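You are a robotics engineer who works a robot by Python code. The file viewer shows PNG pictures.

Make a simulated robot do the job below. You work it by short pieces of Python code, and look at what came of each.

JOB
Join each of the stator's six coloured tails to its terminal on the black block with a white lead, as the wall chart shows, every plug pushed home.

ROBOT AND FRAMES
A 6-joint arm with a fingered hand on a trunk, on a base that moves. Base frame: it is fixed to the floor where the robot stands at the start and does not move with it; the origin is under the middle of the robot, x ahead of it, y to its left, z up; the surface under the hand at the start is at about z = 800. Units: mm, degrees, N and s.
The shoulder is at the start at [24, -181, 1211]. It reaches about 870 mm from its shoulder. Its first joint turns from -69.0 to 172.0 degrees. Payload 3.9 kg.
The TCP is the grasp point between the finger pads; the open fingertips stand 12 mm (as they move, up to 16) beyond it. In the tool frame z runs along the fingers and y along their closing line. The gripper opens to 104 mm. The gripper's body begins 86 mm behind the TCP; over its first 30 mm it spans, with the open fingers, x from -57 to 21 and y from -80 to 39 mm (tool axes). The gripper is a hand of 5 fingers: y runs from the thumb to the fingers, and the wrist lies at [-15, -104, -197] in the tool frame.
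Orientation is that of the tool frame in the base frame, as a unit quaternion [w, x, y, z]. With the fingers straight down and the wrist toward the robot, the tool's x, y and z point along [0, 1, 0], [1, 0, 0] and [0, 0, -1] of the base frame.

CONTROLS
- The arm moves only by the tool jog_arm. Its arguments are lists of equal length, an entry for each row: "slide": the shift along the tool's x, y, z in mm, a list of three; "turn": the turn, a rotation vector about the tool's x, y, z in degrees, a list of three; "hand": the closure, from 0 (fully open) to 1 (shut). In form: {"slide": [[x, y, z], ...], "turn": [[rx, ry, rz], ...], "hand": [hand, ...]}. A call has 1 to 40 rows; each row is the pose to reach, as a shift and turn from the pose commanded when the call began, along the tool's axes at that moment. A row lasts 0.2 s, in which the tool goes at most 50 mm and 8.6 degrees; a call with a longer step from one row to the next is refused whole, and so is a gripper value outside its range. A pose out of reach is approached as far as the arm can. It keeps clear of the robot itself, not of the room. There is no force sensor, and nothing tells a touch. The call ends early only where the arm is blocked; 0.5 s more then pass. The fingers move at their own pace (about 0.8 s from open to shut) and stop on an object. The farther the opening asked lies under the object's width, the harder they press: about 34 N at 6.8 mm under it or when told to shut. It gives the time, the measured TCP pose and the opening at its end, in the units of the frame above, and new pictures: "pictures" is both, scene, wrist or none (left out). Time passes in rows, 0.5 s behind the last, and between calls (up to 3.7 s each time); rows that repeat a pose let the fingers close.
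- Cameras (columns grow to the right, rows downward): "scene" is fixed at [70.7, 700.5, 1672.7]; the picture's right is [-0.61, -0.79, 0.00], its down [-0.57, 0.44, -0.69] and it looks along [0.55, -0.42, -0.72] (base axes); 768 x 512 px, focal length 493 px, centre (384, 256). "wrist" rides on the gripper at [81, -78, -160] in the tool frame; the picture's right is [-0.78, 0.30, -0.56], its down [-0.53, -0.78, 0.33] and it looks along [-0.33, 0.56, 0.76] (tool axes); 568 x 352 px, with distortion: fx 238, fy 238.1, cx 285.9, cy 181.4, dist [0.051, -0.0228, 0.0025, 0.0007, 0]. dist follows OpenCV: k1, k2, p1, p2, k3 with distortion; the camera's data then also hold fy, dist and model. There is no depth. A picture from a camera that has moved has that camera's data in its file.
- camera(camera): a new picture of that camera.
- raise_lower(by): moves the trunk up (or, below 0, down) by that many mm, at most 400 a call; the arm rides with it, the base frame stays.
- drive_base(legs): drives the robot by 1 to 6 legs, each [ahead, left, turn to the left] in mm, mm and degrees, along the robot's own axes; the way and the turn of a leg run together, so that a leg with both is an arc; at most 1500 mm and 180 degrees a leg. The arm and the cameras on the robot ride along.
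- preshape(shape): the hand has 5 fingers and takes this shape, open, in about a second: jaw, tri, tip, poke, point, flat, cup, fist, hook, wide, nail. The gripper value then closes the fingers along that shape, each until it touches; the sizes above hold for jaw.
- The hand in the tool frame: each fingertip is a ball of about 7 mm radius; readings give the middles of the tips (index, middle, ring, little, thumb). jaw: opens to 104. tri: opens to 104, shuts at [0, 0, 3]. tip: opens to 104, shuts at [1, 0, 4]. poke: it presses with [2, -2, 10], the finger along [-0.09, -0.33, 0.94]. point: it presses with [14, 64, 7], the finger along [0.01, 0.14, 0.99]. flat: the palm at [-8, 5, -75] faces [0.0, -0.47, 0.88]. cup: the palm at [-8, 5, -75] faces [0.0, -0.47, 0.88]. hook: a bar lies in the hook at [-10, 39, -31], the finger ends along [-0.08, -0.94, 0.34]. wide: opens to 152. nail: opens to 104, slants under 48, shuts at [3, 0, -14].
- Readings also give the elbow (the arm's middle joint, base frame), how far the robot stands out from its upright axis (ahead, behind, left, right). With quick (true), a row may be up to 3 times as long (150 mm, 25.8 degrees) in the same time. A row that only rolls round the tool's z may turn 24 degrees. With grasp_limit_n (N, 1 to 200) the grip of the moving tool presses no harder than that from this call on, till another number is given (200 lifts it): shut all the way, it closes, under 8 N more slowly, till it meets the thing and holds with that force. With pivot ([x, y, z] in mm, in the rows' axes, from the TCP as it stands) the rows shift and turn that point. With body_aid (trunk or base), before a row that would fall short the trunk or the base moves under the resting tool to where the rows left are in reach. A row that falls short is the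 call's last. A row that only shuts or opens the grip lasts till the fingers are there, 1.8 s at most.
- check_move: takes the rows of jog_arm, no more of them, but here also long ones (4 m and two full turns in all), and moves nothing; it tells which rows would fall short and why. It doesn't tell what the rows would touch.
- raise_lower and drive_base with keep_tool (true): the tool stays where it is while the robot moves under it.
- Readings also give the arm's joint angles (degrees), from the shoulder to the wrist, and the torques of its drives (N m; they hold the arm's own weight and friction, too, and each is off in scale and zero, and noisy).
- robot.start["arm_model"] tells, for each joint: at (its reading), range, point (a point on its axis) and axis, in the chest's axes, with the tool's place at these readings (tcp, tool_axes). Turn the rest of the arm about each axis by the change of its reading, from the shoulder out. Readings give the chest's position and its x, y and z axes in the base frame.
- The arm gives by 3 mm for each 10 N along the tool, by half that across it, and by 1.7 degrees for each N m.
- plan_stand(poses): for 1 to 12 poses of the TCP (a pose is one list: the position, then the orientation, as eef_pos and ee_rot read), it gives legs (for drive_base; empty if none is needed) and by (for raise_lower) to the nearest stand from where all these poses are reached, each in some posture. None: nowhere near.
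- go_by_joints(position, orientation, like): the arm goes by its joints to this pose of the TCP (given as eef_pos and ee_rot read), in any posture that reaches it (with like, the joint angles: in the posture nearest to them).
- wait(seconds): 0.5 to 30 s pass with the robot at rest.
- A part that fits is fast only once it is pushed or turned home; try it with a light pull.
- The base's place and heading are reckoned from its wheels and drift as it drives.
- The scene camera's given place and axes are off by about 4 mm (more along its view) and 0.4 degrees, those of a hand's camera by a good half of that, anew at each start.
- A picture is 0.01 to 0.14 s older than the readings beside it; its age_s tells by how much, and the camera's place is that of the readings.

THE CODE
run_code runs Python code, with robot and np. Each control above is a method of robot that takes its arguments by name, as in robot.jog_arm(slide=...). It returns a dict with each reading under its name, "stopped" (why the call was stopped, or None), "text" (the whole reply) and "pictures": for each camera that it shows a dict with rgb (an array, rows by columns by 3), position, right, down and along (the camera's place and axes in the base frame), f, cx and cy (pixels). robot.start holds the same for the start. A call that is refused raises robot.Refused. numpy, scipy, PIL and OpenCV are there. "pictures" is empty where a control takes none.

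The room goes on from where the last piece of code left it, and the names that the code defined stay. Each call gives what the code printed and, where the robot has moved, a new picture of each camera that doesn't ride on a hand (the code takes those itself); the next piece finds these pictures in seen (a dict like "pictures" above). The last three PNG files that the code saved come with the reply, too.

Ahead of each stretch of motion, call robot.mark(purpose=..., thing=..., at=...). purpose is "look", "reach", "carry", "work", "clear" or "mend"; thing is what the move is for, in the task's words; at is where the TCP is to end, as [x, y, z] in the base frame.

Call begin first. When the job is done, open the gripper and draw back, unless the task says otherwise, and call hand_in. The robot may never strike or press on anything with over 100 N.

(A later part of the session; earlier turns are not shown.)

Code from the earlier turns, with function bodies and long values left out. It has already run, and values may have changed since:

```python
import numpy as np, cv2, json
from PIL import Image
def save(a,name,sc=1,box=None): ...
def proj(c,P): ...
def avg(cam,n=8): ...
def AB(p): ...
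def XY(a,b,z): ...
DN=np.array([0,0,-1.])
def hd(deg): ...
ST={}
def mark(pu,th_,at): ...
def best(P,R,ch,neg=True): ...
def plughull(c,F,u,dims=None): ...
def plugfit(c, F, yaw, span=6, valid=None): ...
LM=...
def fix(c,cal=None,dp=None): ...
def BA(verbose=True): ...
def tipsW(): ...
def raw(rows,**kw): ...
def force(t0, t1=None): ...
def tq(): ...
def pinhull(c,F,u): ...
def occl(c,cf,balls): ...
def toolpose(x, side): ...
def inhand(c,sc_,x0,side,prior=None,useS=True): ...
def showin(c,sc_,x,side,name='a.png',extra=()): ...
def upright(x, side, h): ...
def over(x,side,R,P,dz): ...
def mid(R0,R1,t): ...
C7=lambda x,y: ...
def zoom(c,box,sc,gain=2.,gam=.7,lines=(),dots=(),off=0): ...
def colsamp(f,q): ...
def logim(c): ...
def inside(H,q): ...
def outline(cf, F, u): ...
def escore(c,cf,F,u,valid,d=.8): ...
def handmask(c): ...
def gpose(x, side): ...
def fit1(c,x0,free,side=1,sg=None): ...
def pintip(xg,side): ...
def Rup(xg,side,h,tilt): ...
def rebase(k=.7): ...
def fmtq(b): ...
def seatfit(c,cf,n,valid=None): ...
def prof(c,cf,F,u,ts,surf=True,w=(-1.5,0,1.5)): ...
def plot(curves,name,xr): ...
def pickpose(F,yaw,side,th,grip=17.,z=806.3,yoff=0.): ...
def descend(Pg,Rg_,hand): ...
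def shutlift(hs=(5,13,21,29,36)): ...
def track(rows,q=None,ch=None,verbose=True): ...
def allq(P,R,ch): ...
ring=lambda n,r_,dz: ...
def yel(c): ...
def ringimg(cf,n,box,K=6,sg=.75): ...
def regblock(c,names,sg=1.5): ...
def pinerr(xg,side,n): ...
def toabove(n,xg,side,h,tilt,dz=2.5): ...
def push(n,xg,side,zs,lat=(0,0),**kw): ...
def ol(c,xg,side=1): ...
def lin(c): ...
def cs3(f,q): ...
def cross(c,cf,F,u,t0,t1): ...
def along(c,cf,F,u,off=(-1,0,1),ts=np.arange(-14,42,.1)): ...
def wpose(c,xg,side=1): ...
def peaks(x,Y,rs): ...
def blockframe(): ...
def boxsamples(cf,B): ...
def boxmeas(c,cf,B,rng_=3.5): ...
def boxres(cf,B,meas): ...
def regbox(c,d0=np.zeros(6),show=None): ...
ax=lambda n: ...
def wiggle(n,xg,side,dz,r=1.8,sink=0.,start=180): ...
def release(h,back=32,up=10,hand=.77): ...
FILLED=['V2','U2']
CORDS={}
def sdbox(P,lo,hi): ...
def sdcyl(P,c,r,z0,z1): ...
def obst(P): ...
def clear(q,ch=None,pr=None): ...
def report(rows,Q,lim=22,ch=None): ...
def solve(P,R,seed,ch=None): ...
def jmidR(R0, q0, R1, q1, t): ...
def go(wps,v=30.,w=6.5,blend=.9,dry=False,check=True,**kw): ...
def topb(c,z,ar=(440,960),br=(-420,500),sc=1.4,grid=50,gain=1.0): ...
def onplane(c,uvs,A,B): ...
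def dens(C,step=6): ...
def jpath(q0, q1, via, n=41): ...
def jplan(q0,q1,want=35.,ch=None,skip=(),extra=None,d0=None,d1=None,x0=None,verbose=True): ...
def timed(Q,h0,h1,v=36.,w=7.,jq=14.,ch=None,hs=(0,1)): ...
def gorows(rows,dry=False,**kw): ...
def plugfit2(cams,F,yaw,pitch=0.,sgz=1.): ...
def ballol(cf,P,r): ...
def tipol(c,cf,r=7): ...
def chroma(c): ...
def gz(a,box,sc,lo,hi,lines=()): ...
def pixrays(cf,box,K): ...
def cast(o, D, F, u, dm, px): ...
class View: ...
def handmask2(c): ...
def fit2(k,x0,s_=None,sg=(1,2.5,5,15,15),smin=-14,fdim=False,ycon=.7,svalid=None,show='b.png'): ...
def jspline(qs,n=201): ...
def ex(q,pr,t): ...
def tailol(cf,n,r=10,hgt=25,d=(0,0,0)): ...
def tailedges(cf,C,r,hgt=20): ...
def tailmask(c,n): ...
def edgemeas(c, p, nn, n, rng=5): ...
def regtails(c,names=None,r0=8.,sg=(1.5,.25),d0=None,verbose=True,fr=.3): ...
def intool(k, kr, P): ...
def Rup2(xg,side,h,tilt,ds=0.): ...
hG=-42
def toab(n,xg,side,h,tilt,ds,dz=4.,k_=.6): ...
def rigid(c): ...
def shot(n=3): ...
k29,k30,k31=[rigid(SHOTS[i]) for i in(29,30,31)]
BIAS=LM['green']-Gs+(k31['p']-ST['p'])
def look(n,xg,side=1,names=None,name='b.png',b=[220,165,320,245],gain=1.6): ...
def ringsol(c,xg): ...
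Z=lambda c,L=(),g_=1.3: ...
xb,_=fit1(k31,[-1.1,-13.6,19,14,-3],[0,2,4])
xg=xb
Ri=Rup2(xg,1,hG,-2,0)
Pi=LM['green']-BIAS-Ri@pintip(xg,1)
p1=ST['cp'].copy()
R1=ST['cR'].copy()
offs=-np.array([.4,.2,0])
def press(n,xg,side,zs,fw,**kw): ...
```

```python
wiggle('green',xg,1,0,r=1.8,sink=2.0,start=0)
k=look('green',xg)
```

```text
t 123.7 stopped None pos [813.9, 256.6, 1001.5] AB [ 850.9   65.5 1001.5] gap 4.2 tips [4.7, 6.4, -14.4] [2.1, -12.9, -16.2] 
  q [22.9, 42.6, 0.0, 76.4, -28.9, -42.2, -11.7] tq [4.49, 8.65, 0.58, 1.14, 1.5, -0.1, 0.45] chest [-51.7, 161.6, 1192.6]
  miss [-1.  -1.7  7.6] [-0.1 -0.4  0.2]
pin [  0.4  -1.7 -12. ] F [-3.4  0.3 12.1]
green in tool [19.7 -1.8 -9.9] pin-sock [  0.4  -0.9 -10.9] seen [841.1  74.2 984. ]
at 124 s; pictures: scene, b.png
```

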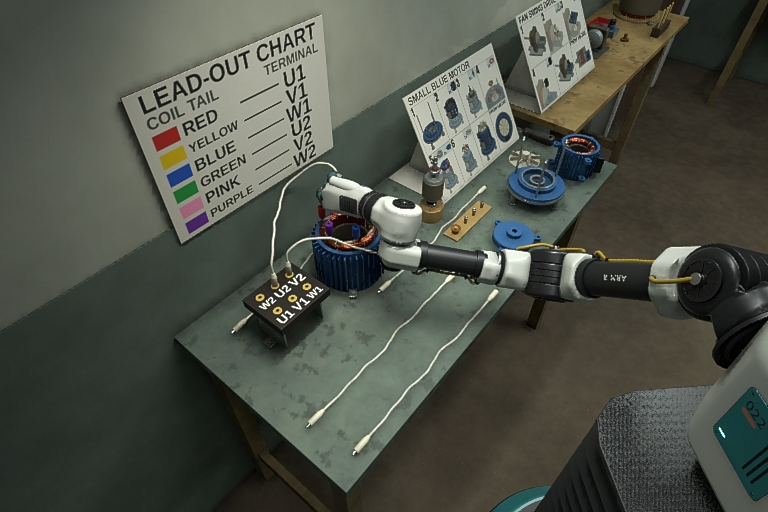

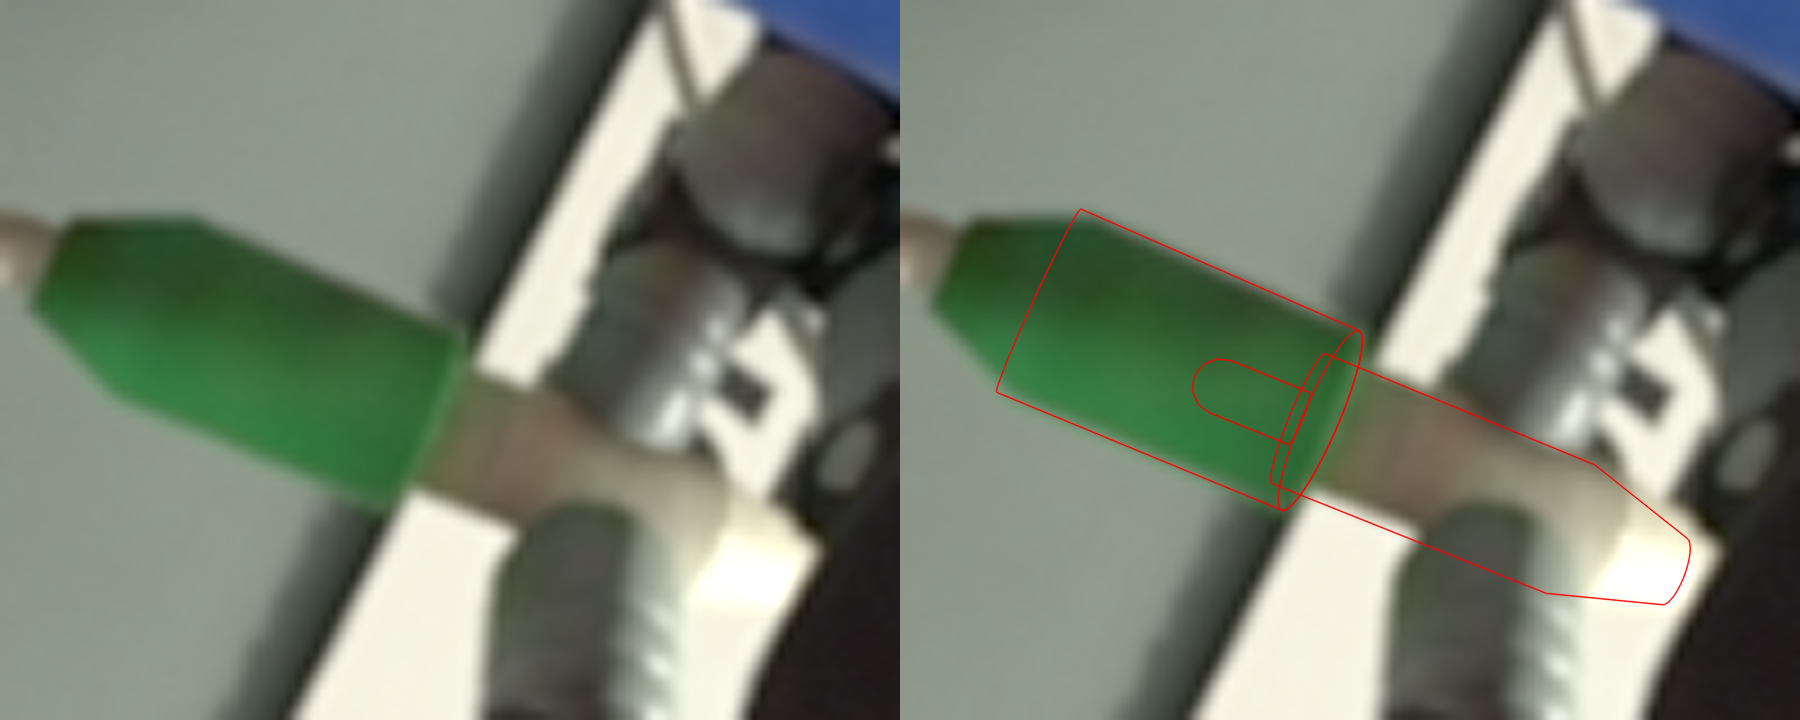

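```python
press('green',xg,1,[1.5,3],(0,0));kA=look('green',xg,name='a.png')
un=(ST['p']-ST['cp'])[2]
press('green',xg,1,[-4,-8,-(un+1),-(un+4)],(.15,0));kB=look('green',xg)
```

```text
t 124.2 stopped None pos [813.8, 256.7, 1001.3] AB [ 850.8   65.6 1001.3] gap 4.2 tips [4.7, 6.4, -14.4] [2.1, -12.9, -16.2] 
  q [22.9, 42.5, 0.0, 76.2, -29.4, -41.9, -11.3] tq [3.02, 5.16, 0.47, 0.22, 2.22, -0.04, 0.61] chest [-52.1, 161.4, 1192.7]
  miss [-1.1 -1.6 10.4] [ 0.  -0.5  0.2]
pin [  0.4  -1.5 -12.2] F [-1.9 -2.1 16.3]
green in tool [ 19.5  -1.8 -10. ] pin-sock [  0.4  -0.9 -11.2] seen [840.8  74.3 984.4]
t 125.2 stopped None pos [813.8, 257.7, 1002.7] AB [ 851.    66.5 1002.7] gap 3.9 tips [4.7, 6.4, -14.4] [4.6, -12.2, -15.1] 
  q [22.7, 42.9, 0.0, 78.0, -27.4, -43.8, -12.9] tq [11.62, 13.4, 0.59, 6.64, -1.04, 1.13, 0.06] chest [-49.6, 162.8, 1193.3]
  miss [ 1.1 -0.1 -2.6] [-0.4 -0.   0.2]
pin [  0.3  -0.7 -10.7] F [ 0.1 -1.9 -1.5]
green in tool [21.3 -1.5 -9.5] pin-sock [-0.1 -1.2 -9.2] seen [840.5  75.4 984.4]
at 125 s; pictures: scene, a.png, b.png
```

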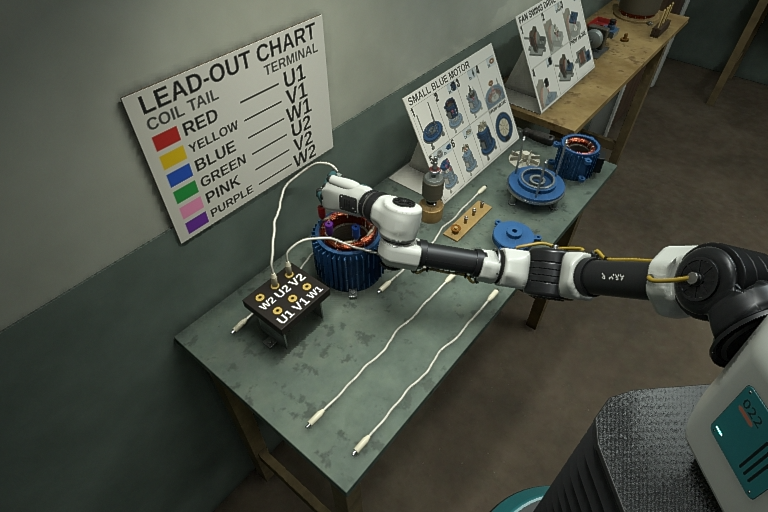

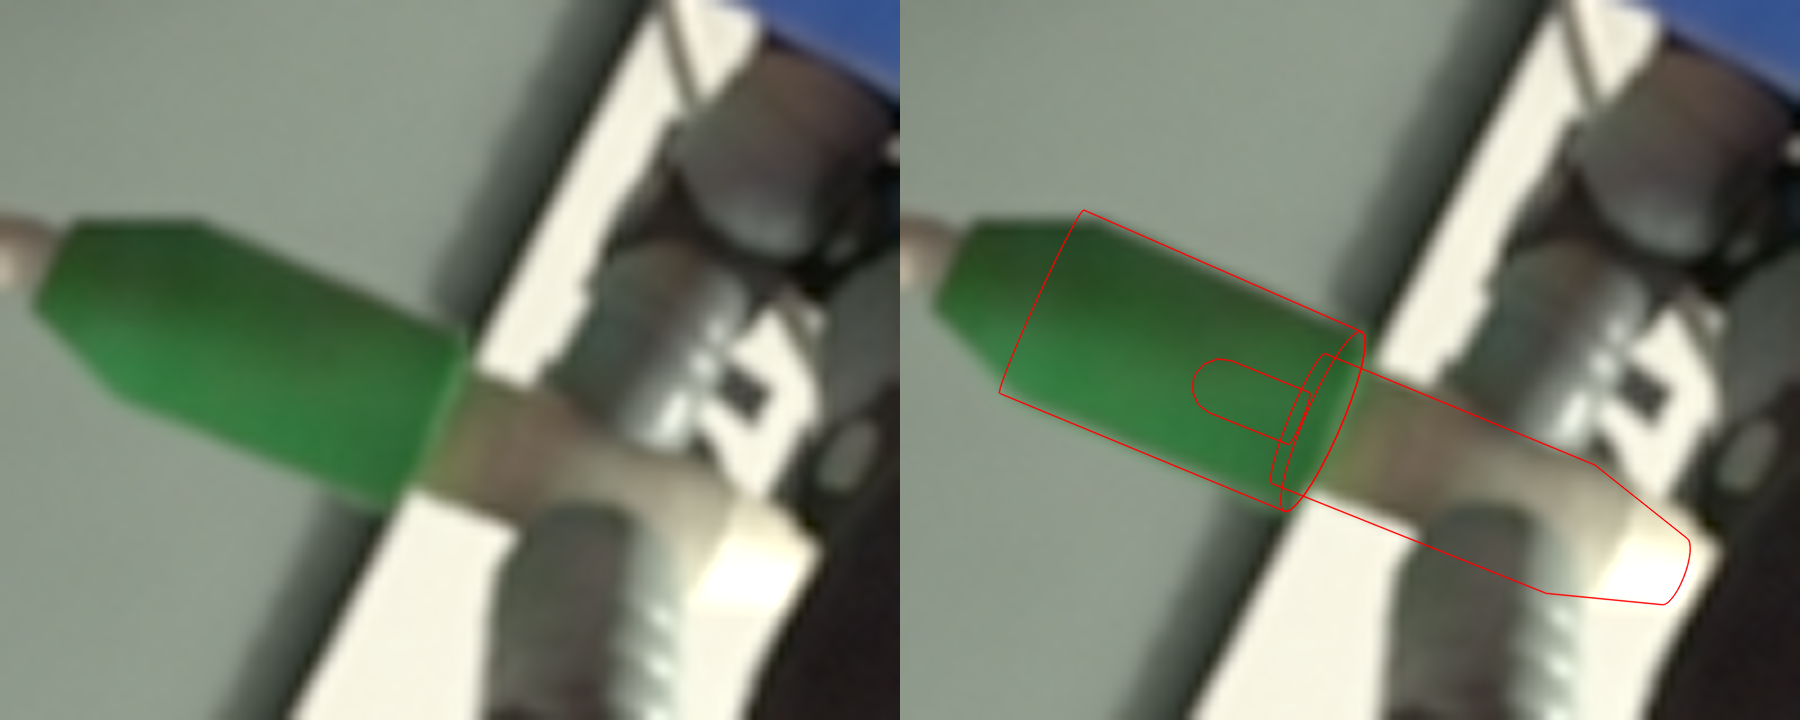

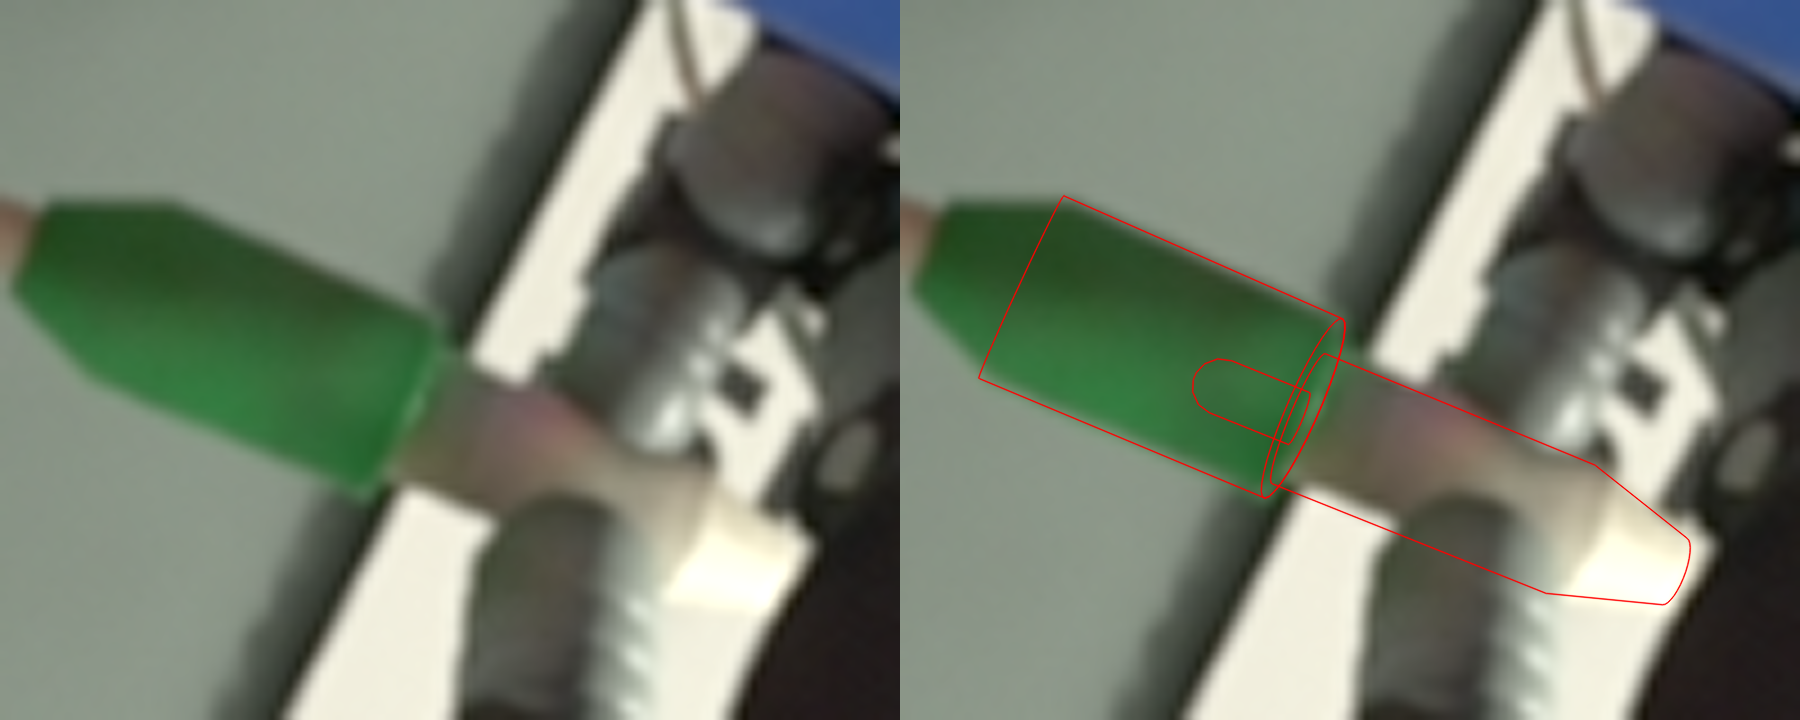

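```python
FILLED.append('green')
print('cam',AB(kB['position']))
s=avg('scene',6);sf=fix(s)
cG=onplane(sf,np.array([(273,270),(274,245),(275,220),(280,195),(290,176),(305,166),(322,162),(334,167)]),(815,302),(841,74));print(cG.round());CORDS['G']=dens(cG)
FL3,yL3,sc=plugfit(sf,LM['L3']+16*hd(90),90,span=6);print(AB(FL3),yL3,sc)
for th in(15,20,25):
    Pg,Rg_=pickpose(FL3,yL3,1,th,grip=17);print(th,allq(Pg,Rg_,ST['ch']),best(Pg,Rg_,ST['ch'])[0])
for h in(-40,-35,-30,-25,-20):
    R=Rup2(xg,1,h,0);P=LM['W2']+[0,0,-11]-R@pintip(xg,1);b_=best(P,R,ST['ch'])
    if b_[1] is not None:cl=clear(b_[1],None,(P,R));print(h,b_[0],b_[1].round(),{k_:(round(v[0]),v[1]) for k_,v in cl.items() if v[0]<25})
    else:print(h,None)
save(zoom(kB,[0,0,568,352],2,gain=1.3),'a.png');save(s['rgb'],'b.png',sc=4,box=[220,130,470,330])
```

```text
cam [673.1 127.8 953.1]
[[ 816.  297.  942.]
 [ 817.  281.  999.]
 [ 819.  266. 1052.]
 [ 822.  242. 1095.]
 [ 825.  210. 1118.]
 [ 830.  168. 1114.]
 [ 836.  119. 1094.]
 [ 840.   83. 1060.]]
[587.5 440.9 807.9] 88.68836507216932 99.729126
15 [[27, -5, 84, -23, -72, 51]] 9
20 [[25, -4, 87, -19, -69, 53]] 10
25 [[23, -2, 89, -15, -66, 54]] 10
-40 15 [ 50.  10.  35. -79. -38.  13.] {'block': (7, 'tIP'), 'plug U2': (15, 'tIP')}
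-35 21 [ 46.  11.  41. -74. -33.   8.] {'block': (7, 'tIP'), 'plug U2': (12, 'tIP')}
-30 20 [ 44.  12.  46. -69. -29.   2.] {'block': (7, 'tIP'), 'plug U2': (9, 'tIP'), 'cord G': (25, 'tIP')}
-25 16 [ 41.  13.  50. -62. -24.  -5.] {'block': (7, 'tIP'), 'plug U2': (5, 'tIP'), 'cord G': (23, 'tIP')}
-20 12 [ 40.  14.  53. -52. -20. -14.] {'block': (7, 'tIP'), 'plug U2': (2, 'tIP'), 'cord G': (20, 'tIP')}
at 125 s; pictures: a.png, b.png
```

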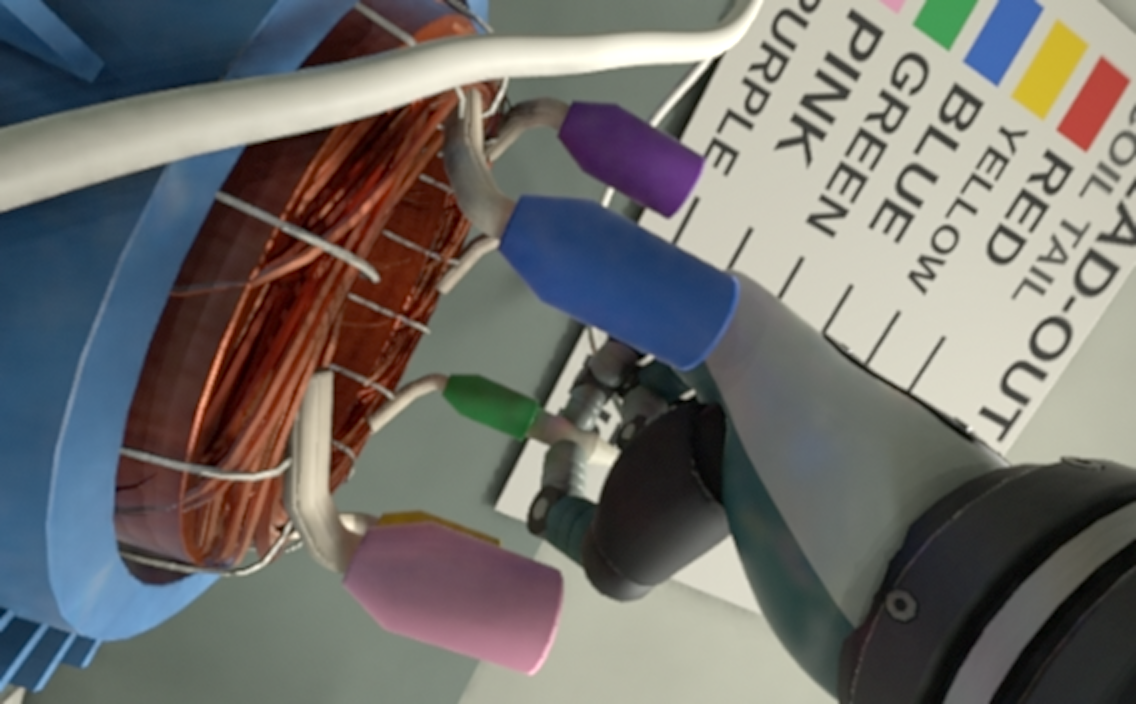

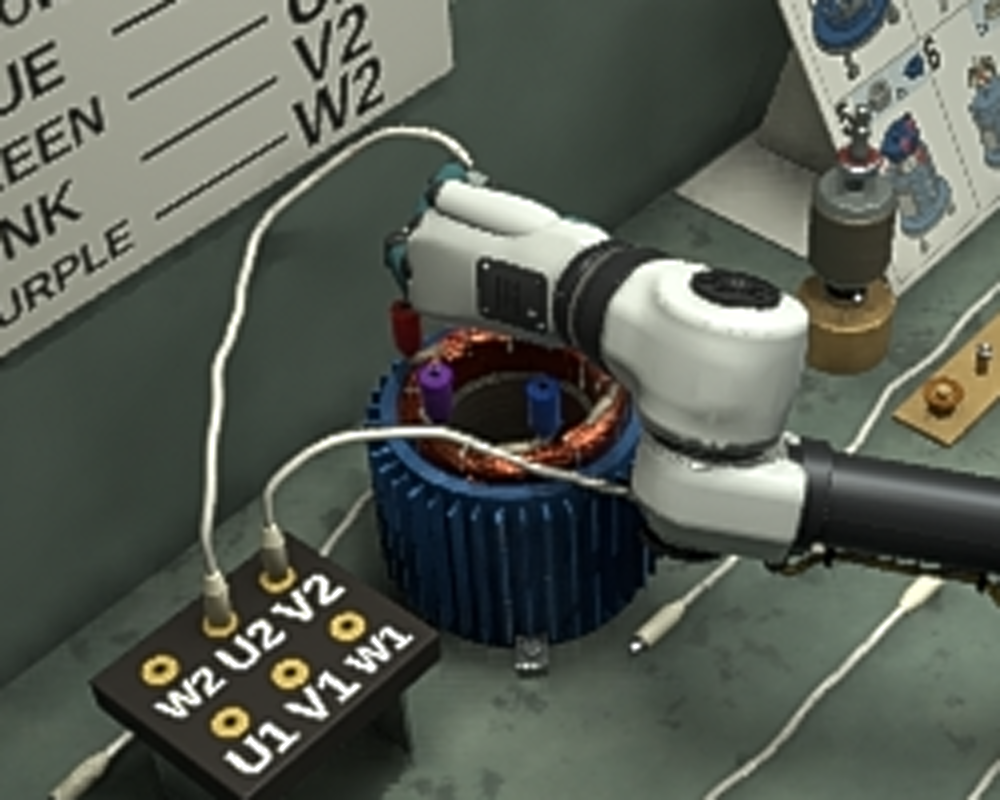

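```python
uv=proj(sf,FL3)[0];b=[int(uv[0])-22,int(uv[1])-25,int(uv[0])+28,int(uv[1])+15]
save(zoom(s,b,16,gain=1.,gam=1,lines=[plughull(sf,FL3,hd(yL3)),pinhull(sf,FL3,hd(yL3))]),'a.png')
p1=ST['cp']+[0,0,(ST['p']-ST['cp'])[2]*.8];Pb=p1-30*hd(hG)+[0,0,14];qb=solve(Pb,ST['cR'],ST['q'])
Pg,Rg_=pickpose(FL3-2*hd(90),yL3,1,20,grip=17);qh=solve(Pg+[0,0,16],Rg_,[25,-4,87,-19,-69,53])
Qp=jplan(qb,qh,d0=-hd(hG)+[0,0,.6],d1=DN,want=35)
q1=solve(p1,ST['cR'],ST['q']);Qp=np.vstack([np.linspace(q1,qb,15)[:-1],Qp])
rows=timed(Qp,.77,.8,v=38);Q=gorows(rows,dry=True)
for (p,R,h),q in list(zip(rows,Q))[::2]:print(AB(p).round(),q.round())
```

```text
via [-16.   9.  34. -27.  -2. -20.  -2. -19.  20.  -0.  -2.  -3.] cost 16.8
rows 22 err 0 maxstep 6.2 margin 19.0 body 6.6 19 min|q6| 45.0 minq4 79.0 end [ 25.5  -3.6  89.  -18.2 -71.8  51.7]
  near: {'red': (18, 'iPIP', 0), 'green': (16, 'ttip', 0), 'yellow': (12, 'tIP', 0), 'pink': (15, 'tmeta', 0), 'blue': (21, 'palm', 0), 'purple': (20, 'iMCP', 0), 'plug green': (4, 'itip', 0), 'cord G': (10, 'cmid', 0), 'bench': (12, 'itip', 21)}
every row is in reach
fingertips at the last pose, as now bent (base frame): [[484.0, 546.0, 822.0], [481.0, 517.0, 860.0], [482.0, 500.0, 861.0], [484.0, 487.0, 862.0], [465.0, 542.0, 823.0]]
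[ 845.   72. 1007.] [ 23.  42.  79. -28. -45. -13.]
[ 806.  106. 1031.] [ 20.  39.  89. -31. -51. -15.]
[ 751.  152. 1032.] [ 17.  33. 100. -36. -55. -10.]
[ 718.  185. 1008.] [ 16.  26. 105. -37. -58.  -3.]
[696. 217. 980.] [ 16.  20. 107. -35. -60.   3.]
[676. 251. 951.] [ 17.  14. 107. -33. -62.  10.]
[657. 289. 923.] [ 19.   9. 106. -30. -64.  17.]
[637. 330. 896.] [ 20.   4. 103. -27. -66.  24.]
[615. 372. 871.] [ 22.  -0. 100. -24. -68.  32.]
[595. 410. 842.] [ 24.  -3.  95. -20. -70.  42.]
[587. 424. 813.] [ 25.  -4.  90. -18. -72.  51.]
at 125 s; pictures: scene, a.png
```

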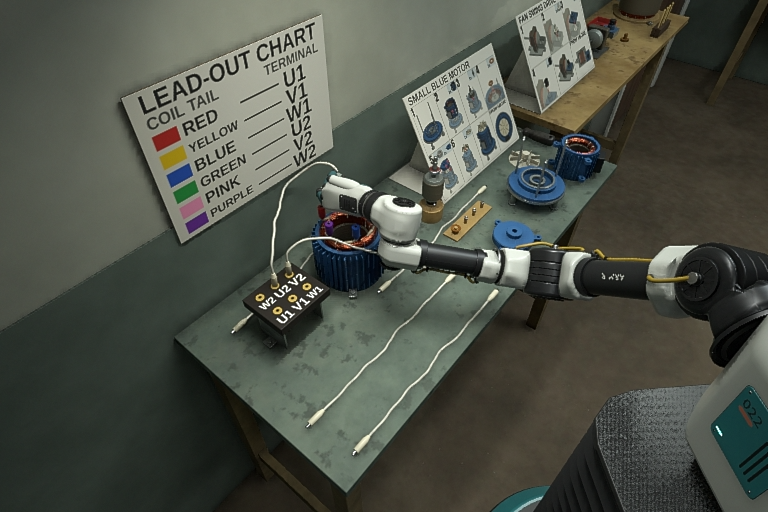

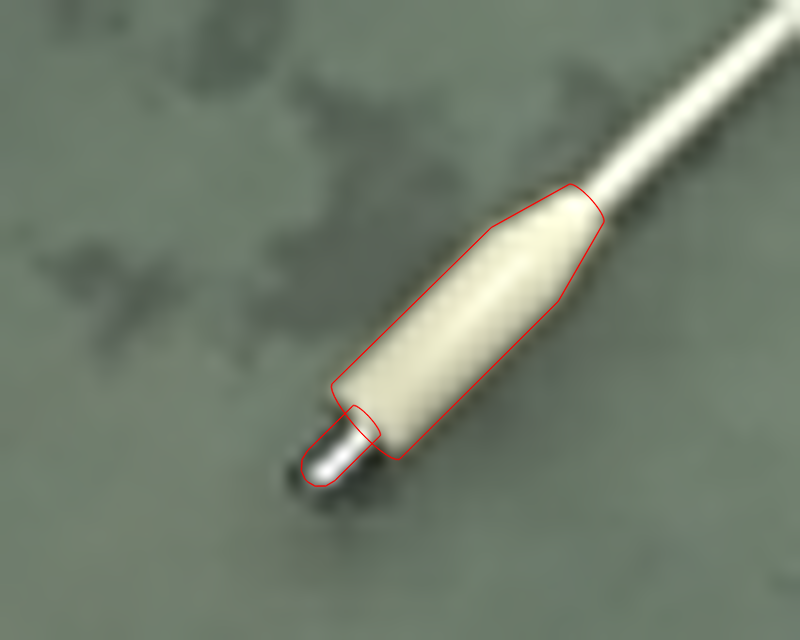

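```python
mark('clear','the plug seated in the green tail',Pb)
raw([(p1,None,1.),(p1,None,.77)])
mark('reach','left plug of the next white lead',Pg)
gorows(rows,grasp_limit_n=5)
k=shot(4);kf=fix(k);F2,u2,y2=plugfit2([(kf,None)],FL3,yL3,0,sgz=.05)
def showplug(k,F,u,name='b.png',gain=1.3):
    kf=fix(k);uv=proj(kf,F)[0];b=[int(uv[0])-50,int(uv[1])-45,int(uv[0])+80,int(uv[1])+55];save(zoom(k,b,7,gain=gain,lines=[plughull(kf,F,u),pinhull(kf,F,u)]),name)
F2,y2,sc=plugfit(kf,FL3,yL3,span=4);print(AB(F2),y2);showplug(k,F2,hd(y2))
s=avg('scene',6);sf=fix(s);save(s['rgb'],'a.png',sc=4,box=[220,130,470,330])
```

```text
t 126.6 stopped None pos [812.4, 256.5, 1004.9] AB [ 849.4   65.7 1004.9] gap 25.3 tips [3.7, 18.8, -14.0] [2.6, -19.8, -14.9] 
  q [22.6, 42.8, 0.0, 77.9, -28.0, -43.5, -12.4] tq [10.27, 13.49, 0.93, 5.59, -0.86, 0.62, 0.03] chest [-49.5, 163.1, 1193.5]
  miss [-0.3 -1.3  1.7] [-0.2 -0.1  0.1]
rows 22 err 0 maxstep 6.2 margin 19.0 body 6.6 19 min|q6| 45.0 minq4 79.0 end [ 25.4  -3.6  89.1 -18.2 -71.7  51.7]
  near: {'red': (18, 'iPIP', 0), 'green': (16, 'ttip', 0), 'yellow': (12, 'tIP', 0), 'pink': (15, 'tmeta', 0), 'blue': (21, 'palm', 0), 'purple': (20, 'iMCP', 0), 'plug green': (4, 'itip', 0), 'cord G': (10, 'cmid', 0), 'bench': (12, 'itip', 21)}
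t 131.6 stopped None pos [475.8, 545.7, 808.4] AB [587.1 423.7 808.4] gap 21.2 tips [2.6, 17.4, -12.9] [1.4, -18.2, -15.3] 
  q [25.3, -3.7, 0.0, 89.7, -18.3, -72.2, 51.6] tq [11.81, 2.01, 0.75, 7.01, -0.82, 0.84, -0.02] chest [-49.8, 164.9, 1191.9]
  miss [-0.1  0.1  0.4] [-0.3 -0.  -0.1]
F [586.5 440.9 807.9] yaw 86.6 pitch 4.4 score 34.2
[586.4 441.  807.9] 88.90209188539932
at 132 s; pictures: scene, b.png, a.png
```

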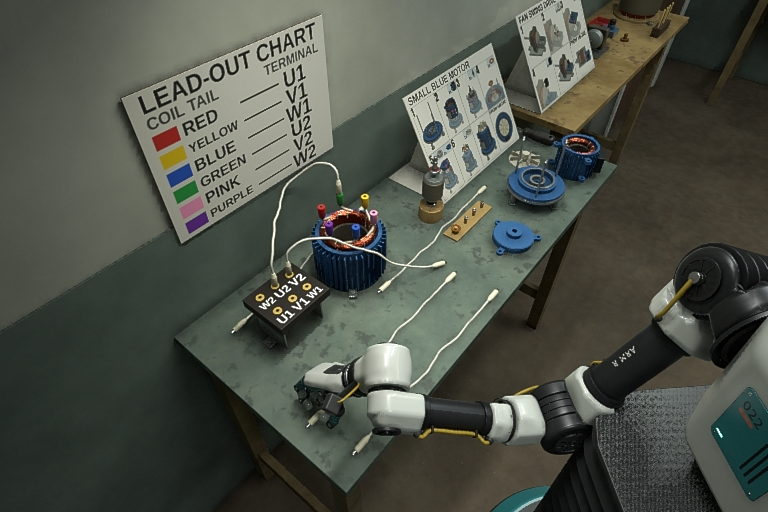

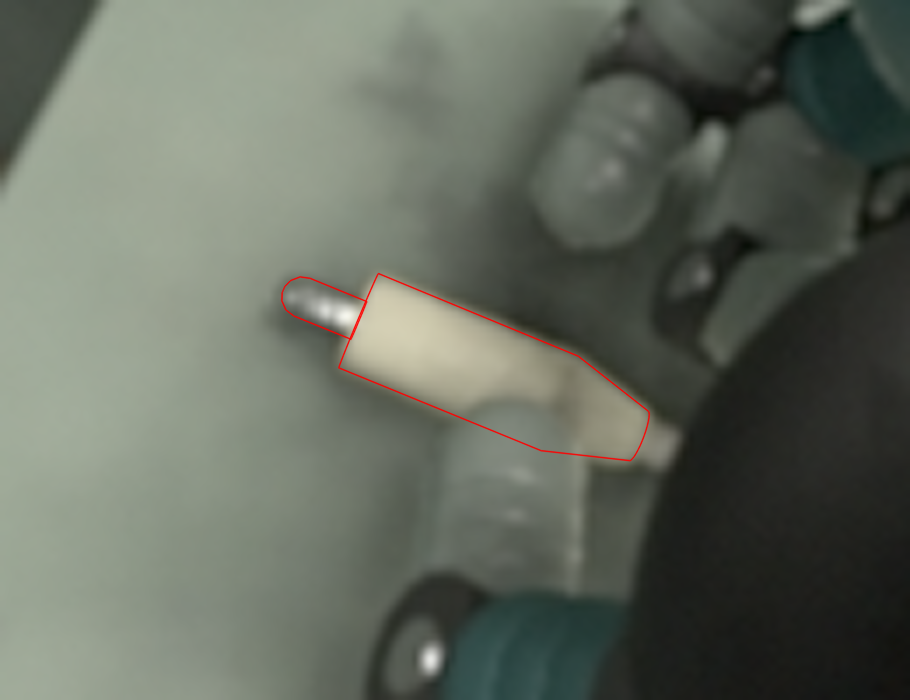

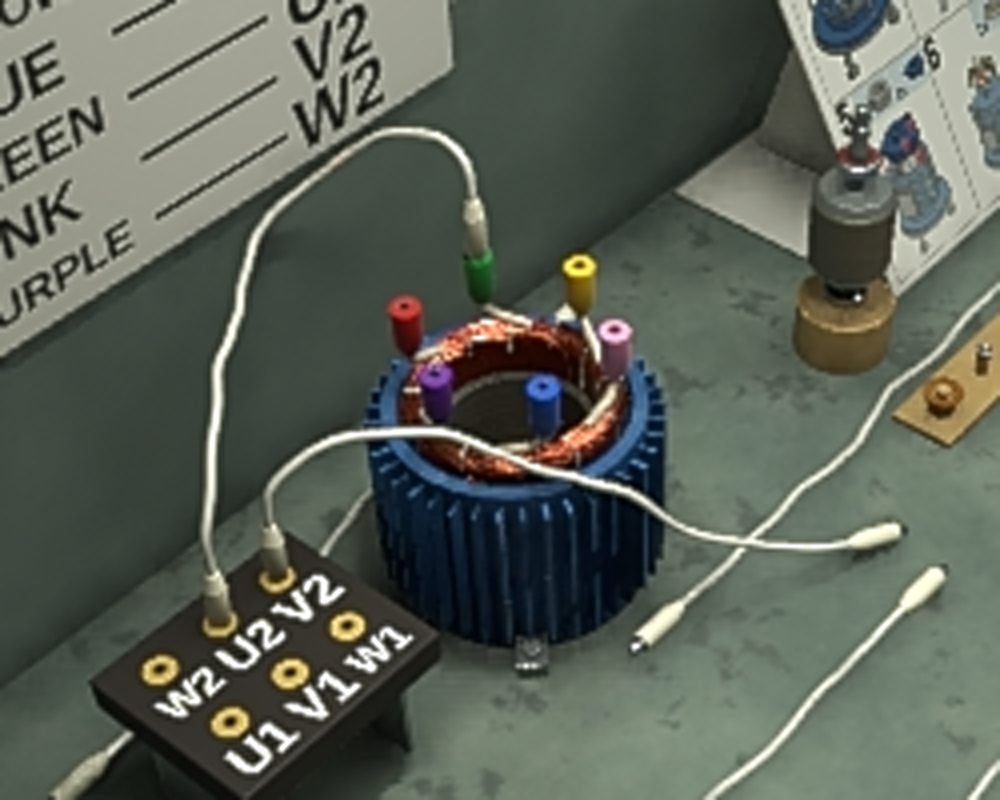

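```python
CORDS['G']=dens(np.vstack([cG,[[841,74,1020]]]))
Pg,Rg_=pickpose(F2,y2,1,20,grip=18,z=806.5)
f=descend(Pg,Rg_,.8)
```

```text
t 132.5 stopped None pos [474.8, 546.2, 793.4] AB [586.2 424.4 793.4] gap 21.3 tips [2.6, 17.4, -12.9] [1.4, -18.2, -15.3] 
  q [24.4, -3.6, 0.0, 88.2, -18.0, -69.6, 52.3] tq [10.25, 1.81, 0.67, 5.38, -0.72, 0.7, -0.06] chest [-50.1, 164.8, 1192.0]
  miss [ 0.2 -0.2  1.6] [-0.1  0.  -0.3]
F [-2.1 -0.9  4.1] G [586.2 422.6 807.7]
at 133 s; pictures: scene
```

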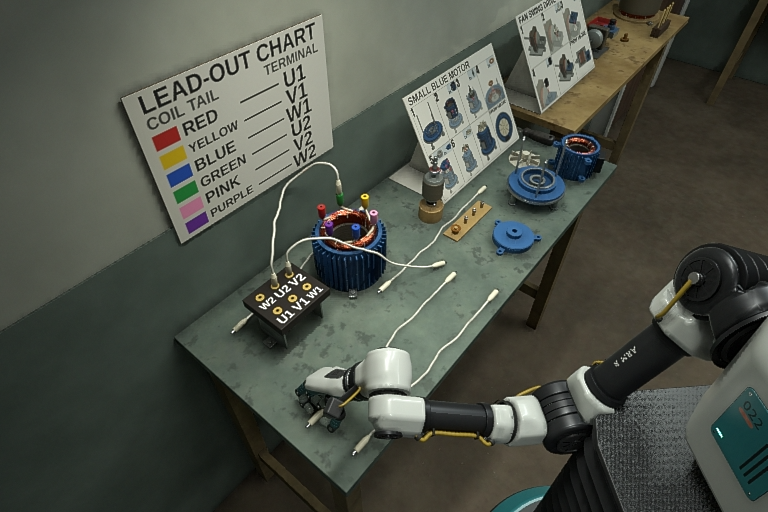

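```python
mark('carry','white lead plug to terminal W2',LM['W2']+[0,0,20])
def shutlift2(h1=(5,13,20),h2=(29,38,45),lim=25,d=(0,0,0)):
    p1=ST['cp'].copy();d=np.array(d,float);raw([(p1,None,1.)],grasp_limit_n=5);raw([(p1+[0,0,z],None,1.) for z in h1]);k0=shot(2)
    raw([(p1+[0,0,z]+d*(z-h1[-1]),None,1.) for z in h2],grasp_limit_n=lim);return k0
k0=shutlift2()
k=shot(8);s2=avg('scene',10)
x1,sc=fit1(k,[-1.2,-14,18,16,-2],[0,2,4],sg=np.array([1.5,3,4,12,10]));print(x1)
y=fit2(k,x1,None,show=None);y=fit2(k,x1,s2,show='t.png');im=np.array(Image.open('t.png'));save(cv2.resize(im,None,fx=.8,fy=.8),'a.png')
b=[235,180,335,250];F,u=wpose(k,y[:5]);s2f=fix(s2);uv=proj(s2f,F)[0];bs=[int(uv[0])-18,int(uv[1])-24,int(uv[0])+27,int(uv[1])+11]
save(np.vstack([np.hstack([zoom(k0,b,9,gain=1.2),zoom(k,b,9,gain=1.2,lines=ol(k,y[:5]))]),np.hstack([zoom(s2,bs,20,gain=1.1),zoom(s2,bs,20,gain=1.1,lines=[plughull(s2f,F+y[5:8],u),pinhull(s2f,F+y[5:8],u)]+tipol(k,s2f))])]),'b.png')
```

```text
t 133.3 stopped None pos [475.3, 547.5, 793.3] AB [587.  425.5 793.3] gap 9.4 tips [4.9, 10.5, -13.8] [3.2, -14.0, -15.0] 
  q [24.4, -3.5, 0.0, 88.0, -18.0, -69.5, 52.4] tq [10.22, 1.51, 0.75, 5.74, -0.63, 0.55, -0.11] chest [-50.2, 164.6, 1191.9]
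  miss [0.7 1.1 1.5] [-0.  -0.  -0.3]
t 134.3 stopped None pos [476.5, 546.6, 810.4] AB [588.  424.4 810.4] gap 7.5 tips [2.2, 10.6, -13.8] [2.8, -12.6, -15.2] 
  q [25.4, -3.5, 0.0, 90.2, -17.7, -72.6, 51.4] tq [12.61, 2.17, 0.7, 7.07, -0.84, 0.88, -0.1] chest [-49.8, 164.9, 1191.9]
  miss [ 1.9  0.2 -1.4] [-0.2  0.1 -0.1]
t 135.3 stopped None pos [475.4, 546.2, 836.8] AB [586.8 424.2 836.8] gap 4.8 tips [4.0, 7.2, -13.1] [2.8, -12.6, -15.2] 
  q [26.9, -3.8, 0.0, 93.2, -17.6, -76.8, 50.0] tq [12.97, 1.09, 0.84, 6.9, -0.97, 0.88, -0.13] chest [-49.7, 164.9, 1191.9]
  miss [ 0.8 -0.2 -0. ] [-0.2  0.1 -0.1]
[ -1.6 -14.   18.3  16.   -4.9]
fit [-1.96, -15.89, 19.6, 25.23, -0.17, 0.0, 0.0, -0.0, 5.75, 9.3, 2.2] sd [0.6, 1.4, 0.5, 1.7, 1.0] cost 34.7 tip [29.1 -2.  -3.6]
fit [-1.9, -15.69, 19.5, 24.86, -0.26, 0.53, 0.93, -0.52, 5.75, 9.3, 2.2] sd [0.5, 1.1, 0.4, 1.7, 0.9] cost 53.1 tip [29.1 -2.  -3.6]
at 135 s; pictures: scene, t.png, a.png, b.png
```

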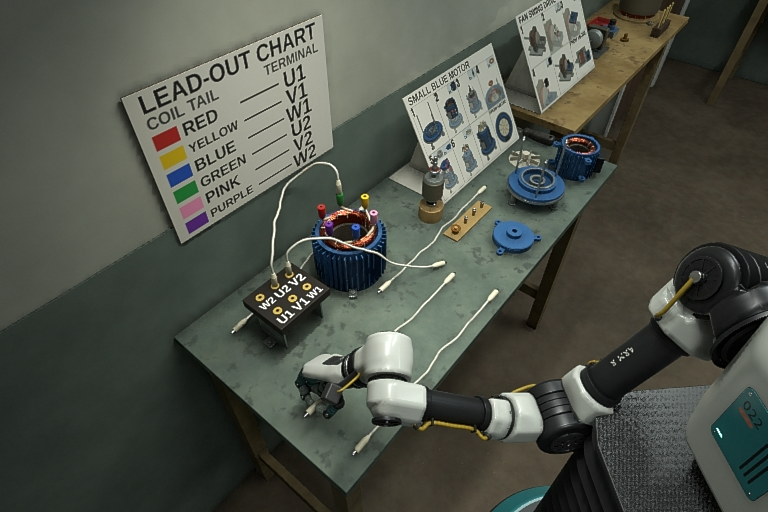

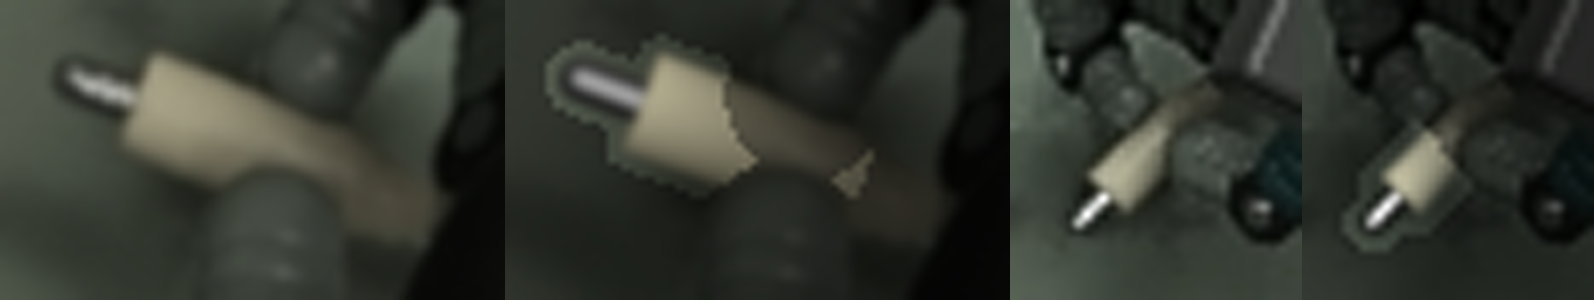

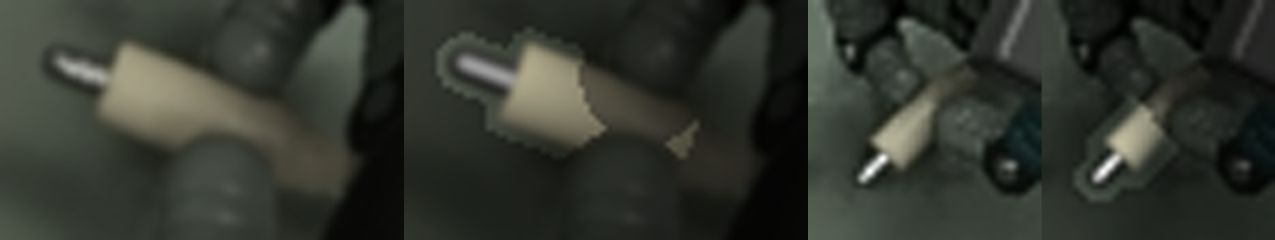

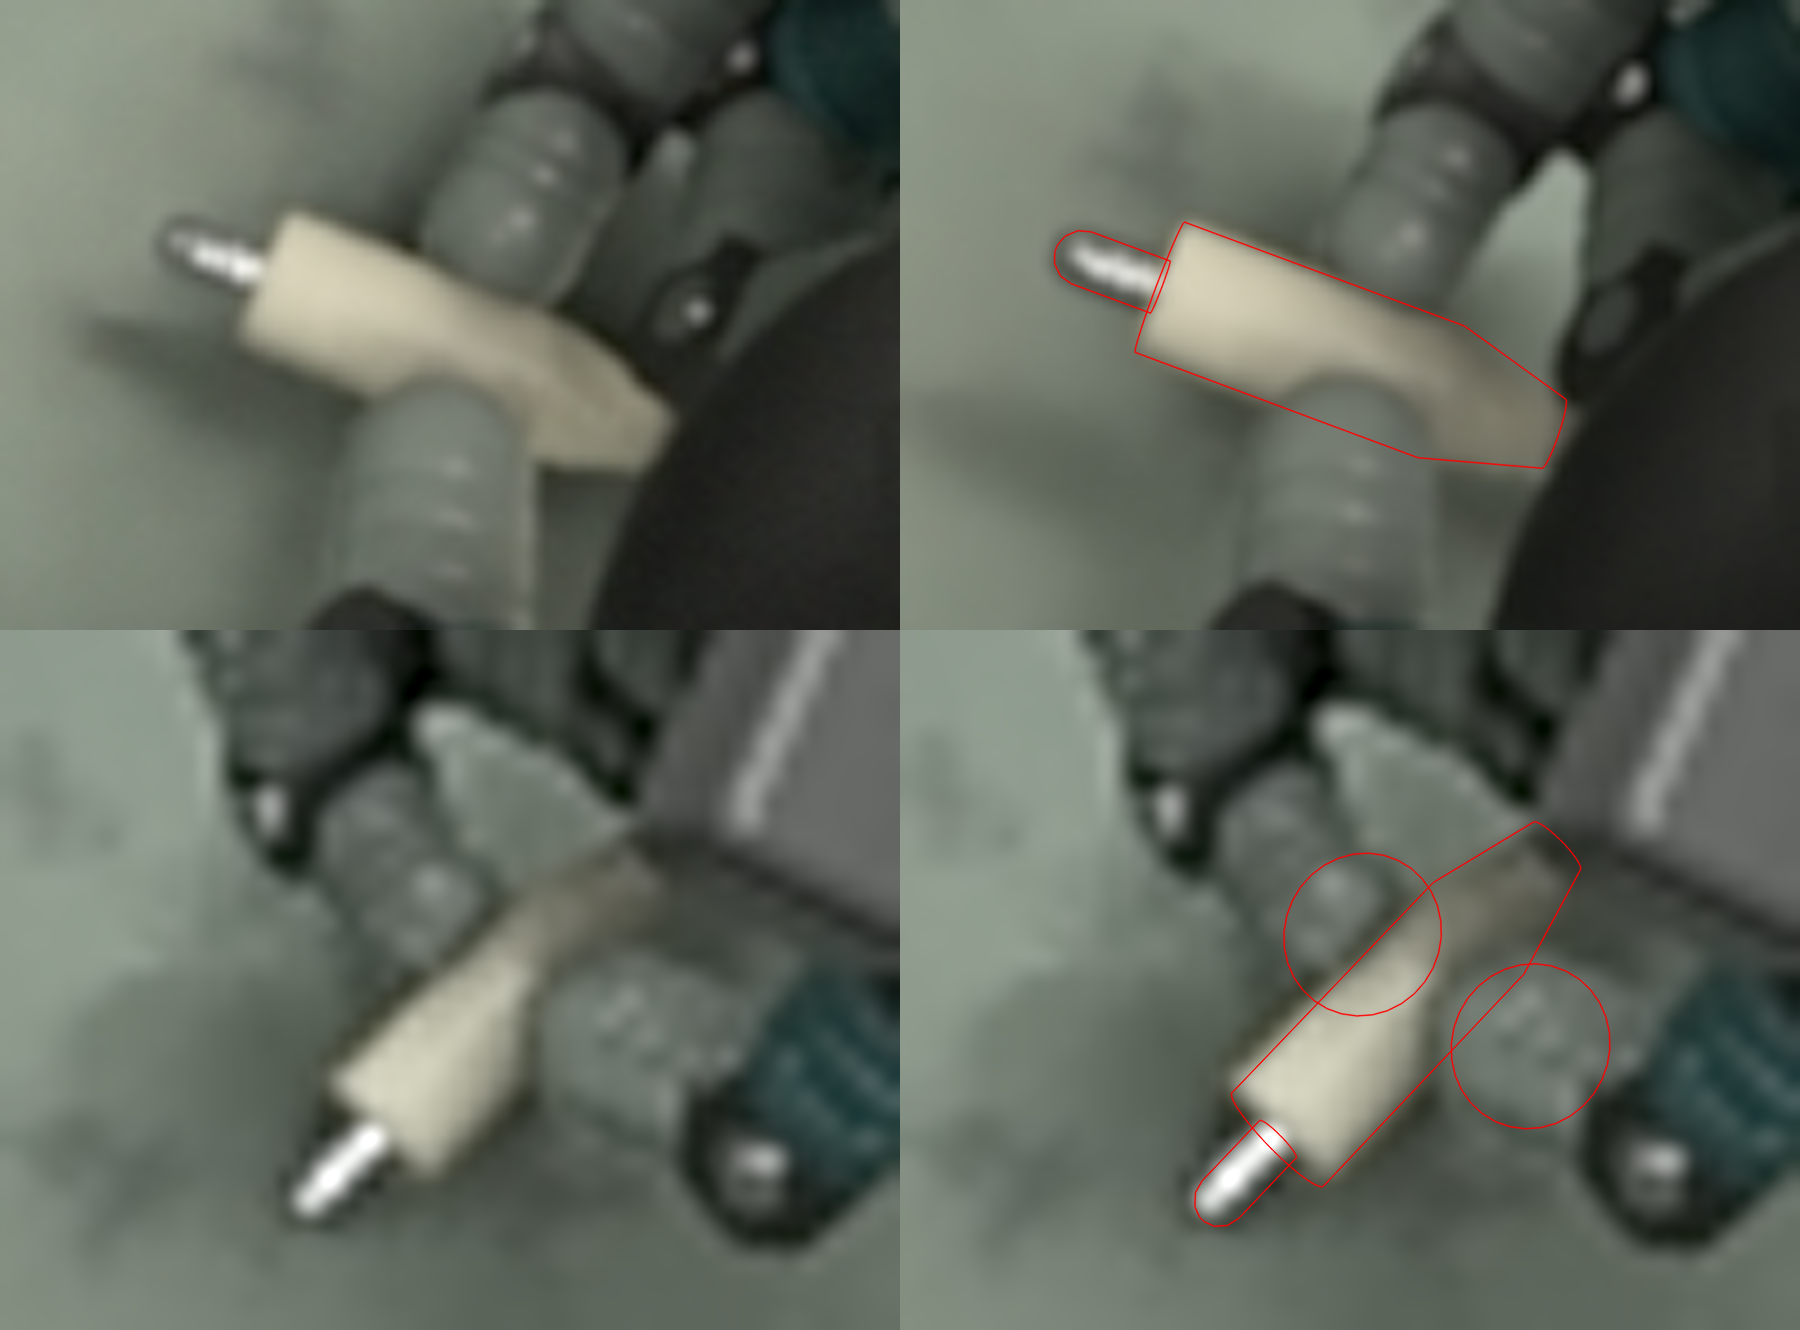

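```python
kpick=k;xg,_=fit1(k,[-1.7,-14.8,19.3,21,-1.5],[0,2,4]);xg=np.array([-1.7,-14.8,19.2,21,-1.6]);print(pintip(xg,1),proj(fix(k),k['p']+k['R']@pintip(xg,1)),proj(fix(k),k['p']+k['R']@pintip(y[:5],1)))
def hopts(n,xg,hs,side=1,tilt=0,ch=None):
    ch=ch or ST['ch']
    for h in hs:
        R=Rup2(xg,side,h,tilt);P=LM[n]+[0,0,-11]-R@pintip(xg,side);b_=best(P,R,ch)
        if b_[1] is not None:cl=clear(b_[1],ch,(P,R));print(n,h,b_[0],b_[1].round(),{k_:(round(v[0]),v[1]) for k_,v in cl.items() if v[0]<22 and k_!=n})
        else:print(n,h,None)
hopts('W2',xg,(-50,-45,-40,-35,-30,-25,-20))
hW=-38
Rh=Rup2(xg,1,hW,0);Ph=LM['W2']+[0,0,38]-Rh@pintip(xg,1);qh=best(Ph,Rh,ST['ch'])[1];q0=solve(ST['cp'],ST['cR'],ST['q']);print(q0,qh)
tp=pintip(xg,1)
def exb(q,pr,t):
    T=AB(pr[0]+pr[1]@tp);d=max(0,720-T[0]);return [.4*max(0,938-d*.9-T[2])]
Qp=jplan(q0,qh,extra=exb,d0=-DN,d1=DN+.8*hd(-20));rows=timed(Qp,1.,1.,v=32);Q=gorows(rows,dry=True)
for (p,R,h),q in list(zip(rows,Q))[::2]:print(AB(p+R@tp).round(),q.round())
```

```text
[29.6 -2.5 -4.6] [[251.7 207. ]] [[251.8 207.1]]
W2 -50 3 [ 59.   8.  24. -74. -47.  15.] {'block': (8, 'tIP'), 'plug U2': (19, 'tIP')}
W2 -45 13 [ 54.   9.  33. -69. -43.   7.] {'block': (8, 'tIP'), 'plug U2': (16, 'tIP')}
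W2 -40 20 [ 50.   9.  40. -63. -40.   0.] {'block': (8, 'tIP'), 'plug U2': (13, 'tIP')}
W2 -35 25 [ 47.  10.  46. -56. -36.  -7.] {'block': (8, 'tIP'), 'plug U2': (10, 'tIP')}
W2 -30 24 [ 45.  11.  50. -48. -33. -15.] {'block': (8, 'tIP'), 'plug U2': (7, 'tIP')}
W2 -25 22 [ 43.  12.  55. -39. -30. -25.] {'block': (8, 'tIP'), 'plug U2': (4, 'tIP'), 'cord G': (20, 'tIP')}
W2 -20 20 [ 41.  14.  59. -28. -29. -35.] {'block': (8, 'tIP'), 'plug U2': (1, 'tIP'), 'cord G': (18, 'tIP')}
[ 26.9  -3.8  93.  -17.5 -76.6  50. ] [ 50.4   9.5  50.  -52.  -43.2 -14.2]
via [ -6. -11.  16.  -2. -12.  -1.   4.   3.   7.  -2.   1.   2.] cost 5.9
rows 18 err 0 maxstep 5.1 margin 18.0 body 6.9 1 min|q6| 43.0 minq4 50.0 end [ 50.4   9.5  50.  -52.  -43.2 -14.2]
  near: {'plug U2': (21, 'tIP', 17), 'cord G': (22, 'tIP', 17)}
every row is in reach
fingertips at the last pose, as now bent (base frame): [[722.0, 526.0, 966.0], [684.0, 533.0, 994.0], [682.0, 531.0, 1011.0], [681.0, 530.0, 1024.0], [712.0, 508.0, 967.0]]
[583. 451. 853.] [ 27.  -4.  93. -18. -77.  49.]
[591. 449. 866.] [ 29.  -5.  92. -23. -76.  40.]
[621. 441. 886.] [ 32.  -4.  89. -29. -72.  31.]
[659. 428. 906.] [ 36.  -2.  84. -34. -67.  23.]
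[701. 412. 926.] [ 40.   1.  78. -38. -62.  15.]
[741. 392. 943.] [ 43.   4.  71. -42. -57.   8.]
[775. 372. 953.] [ 46.   7.  64. -46. -52.   0.]
[802. 353. 951.] [ 49.   9.  56. -49. -47.  -7.]
[814. 343. 940.] [ 50.   9.  51. -52. -44. -13.]
at 135 s; pictures: scene
```

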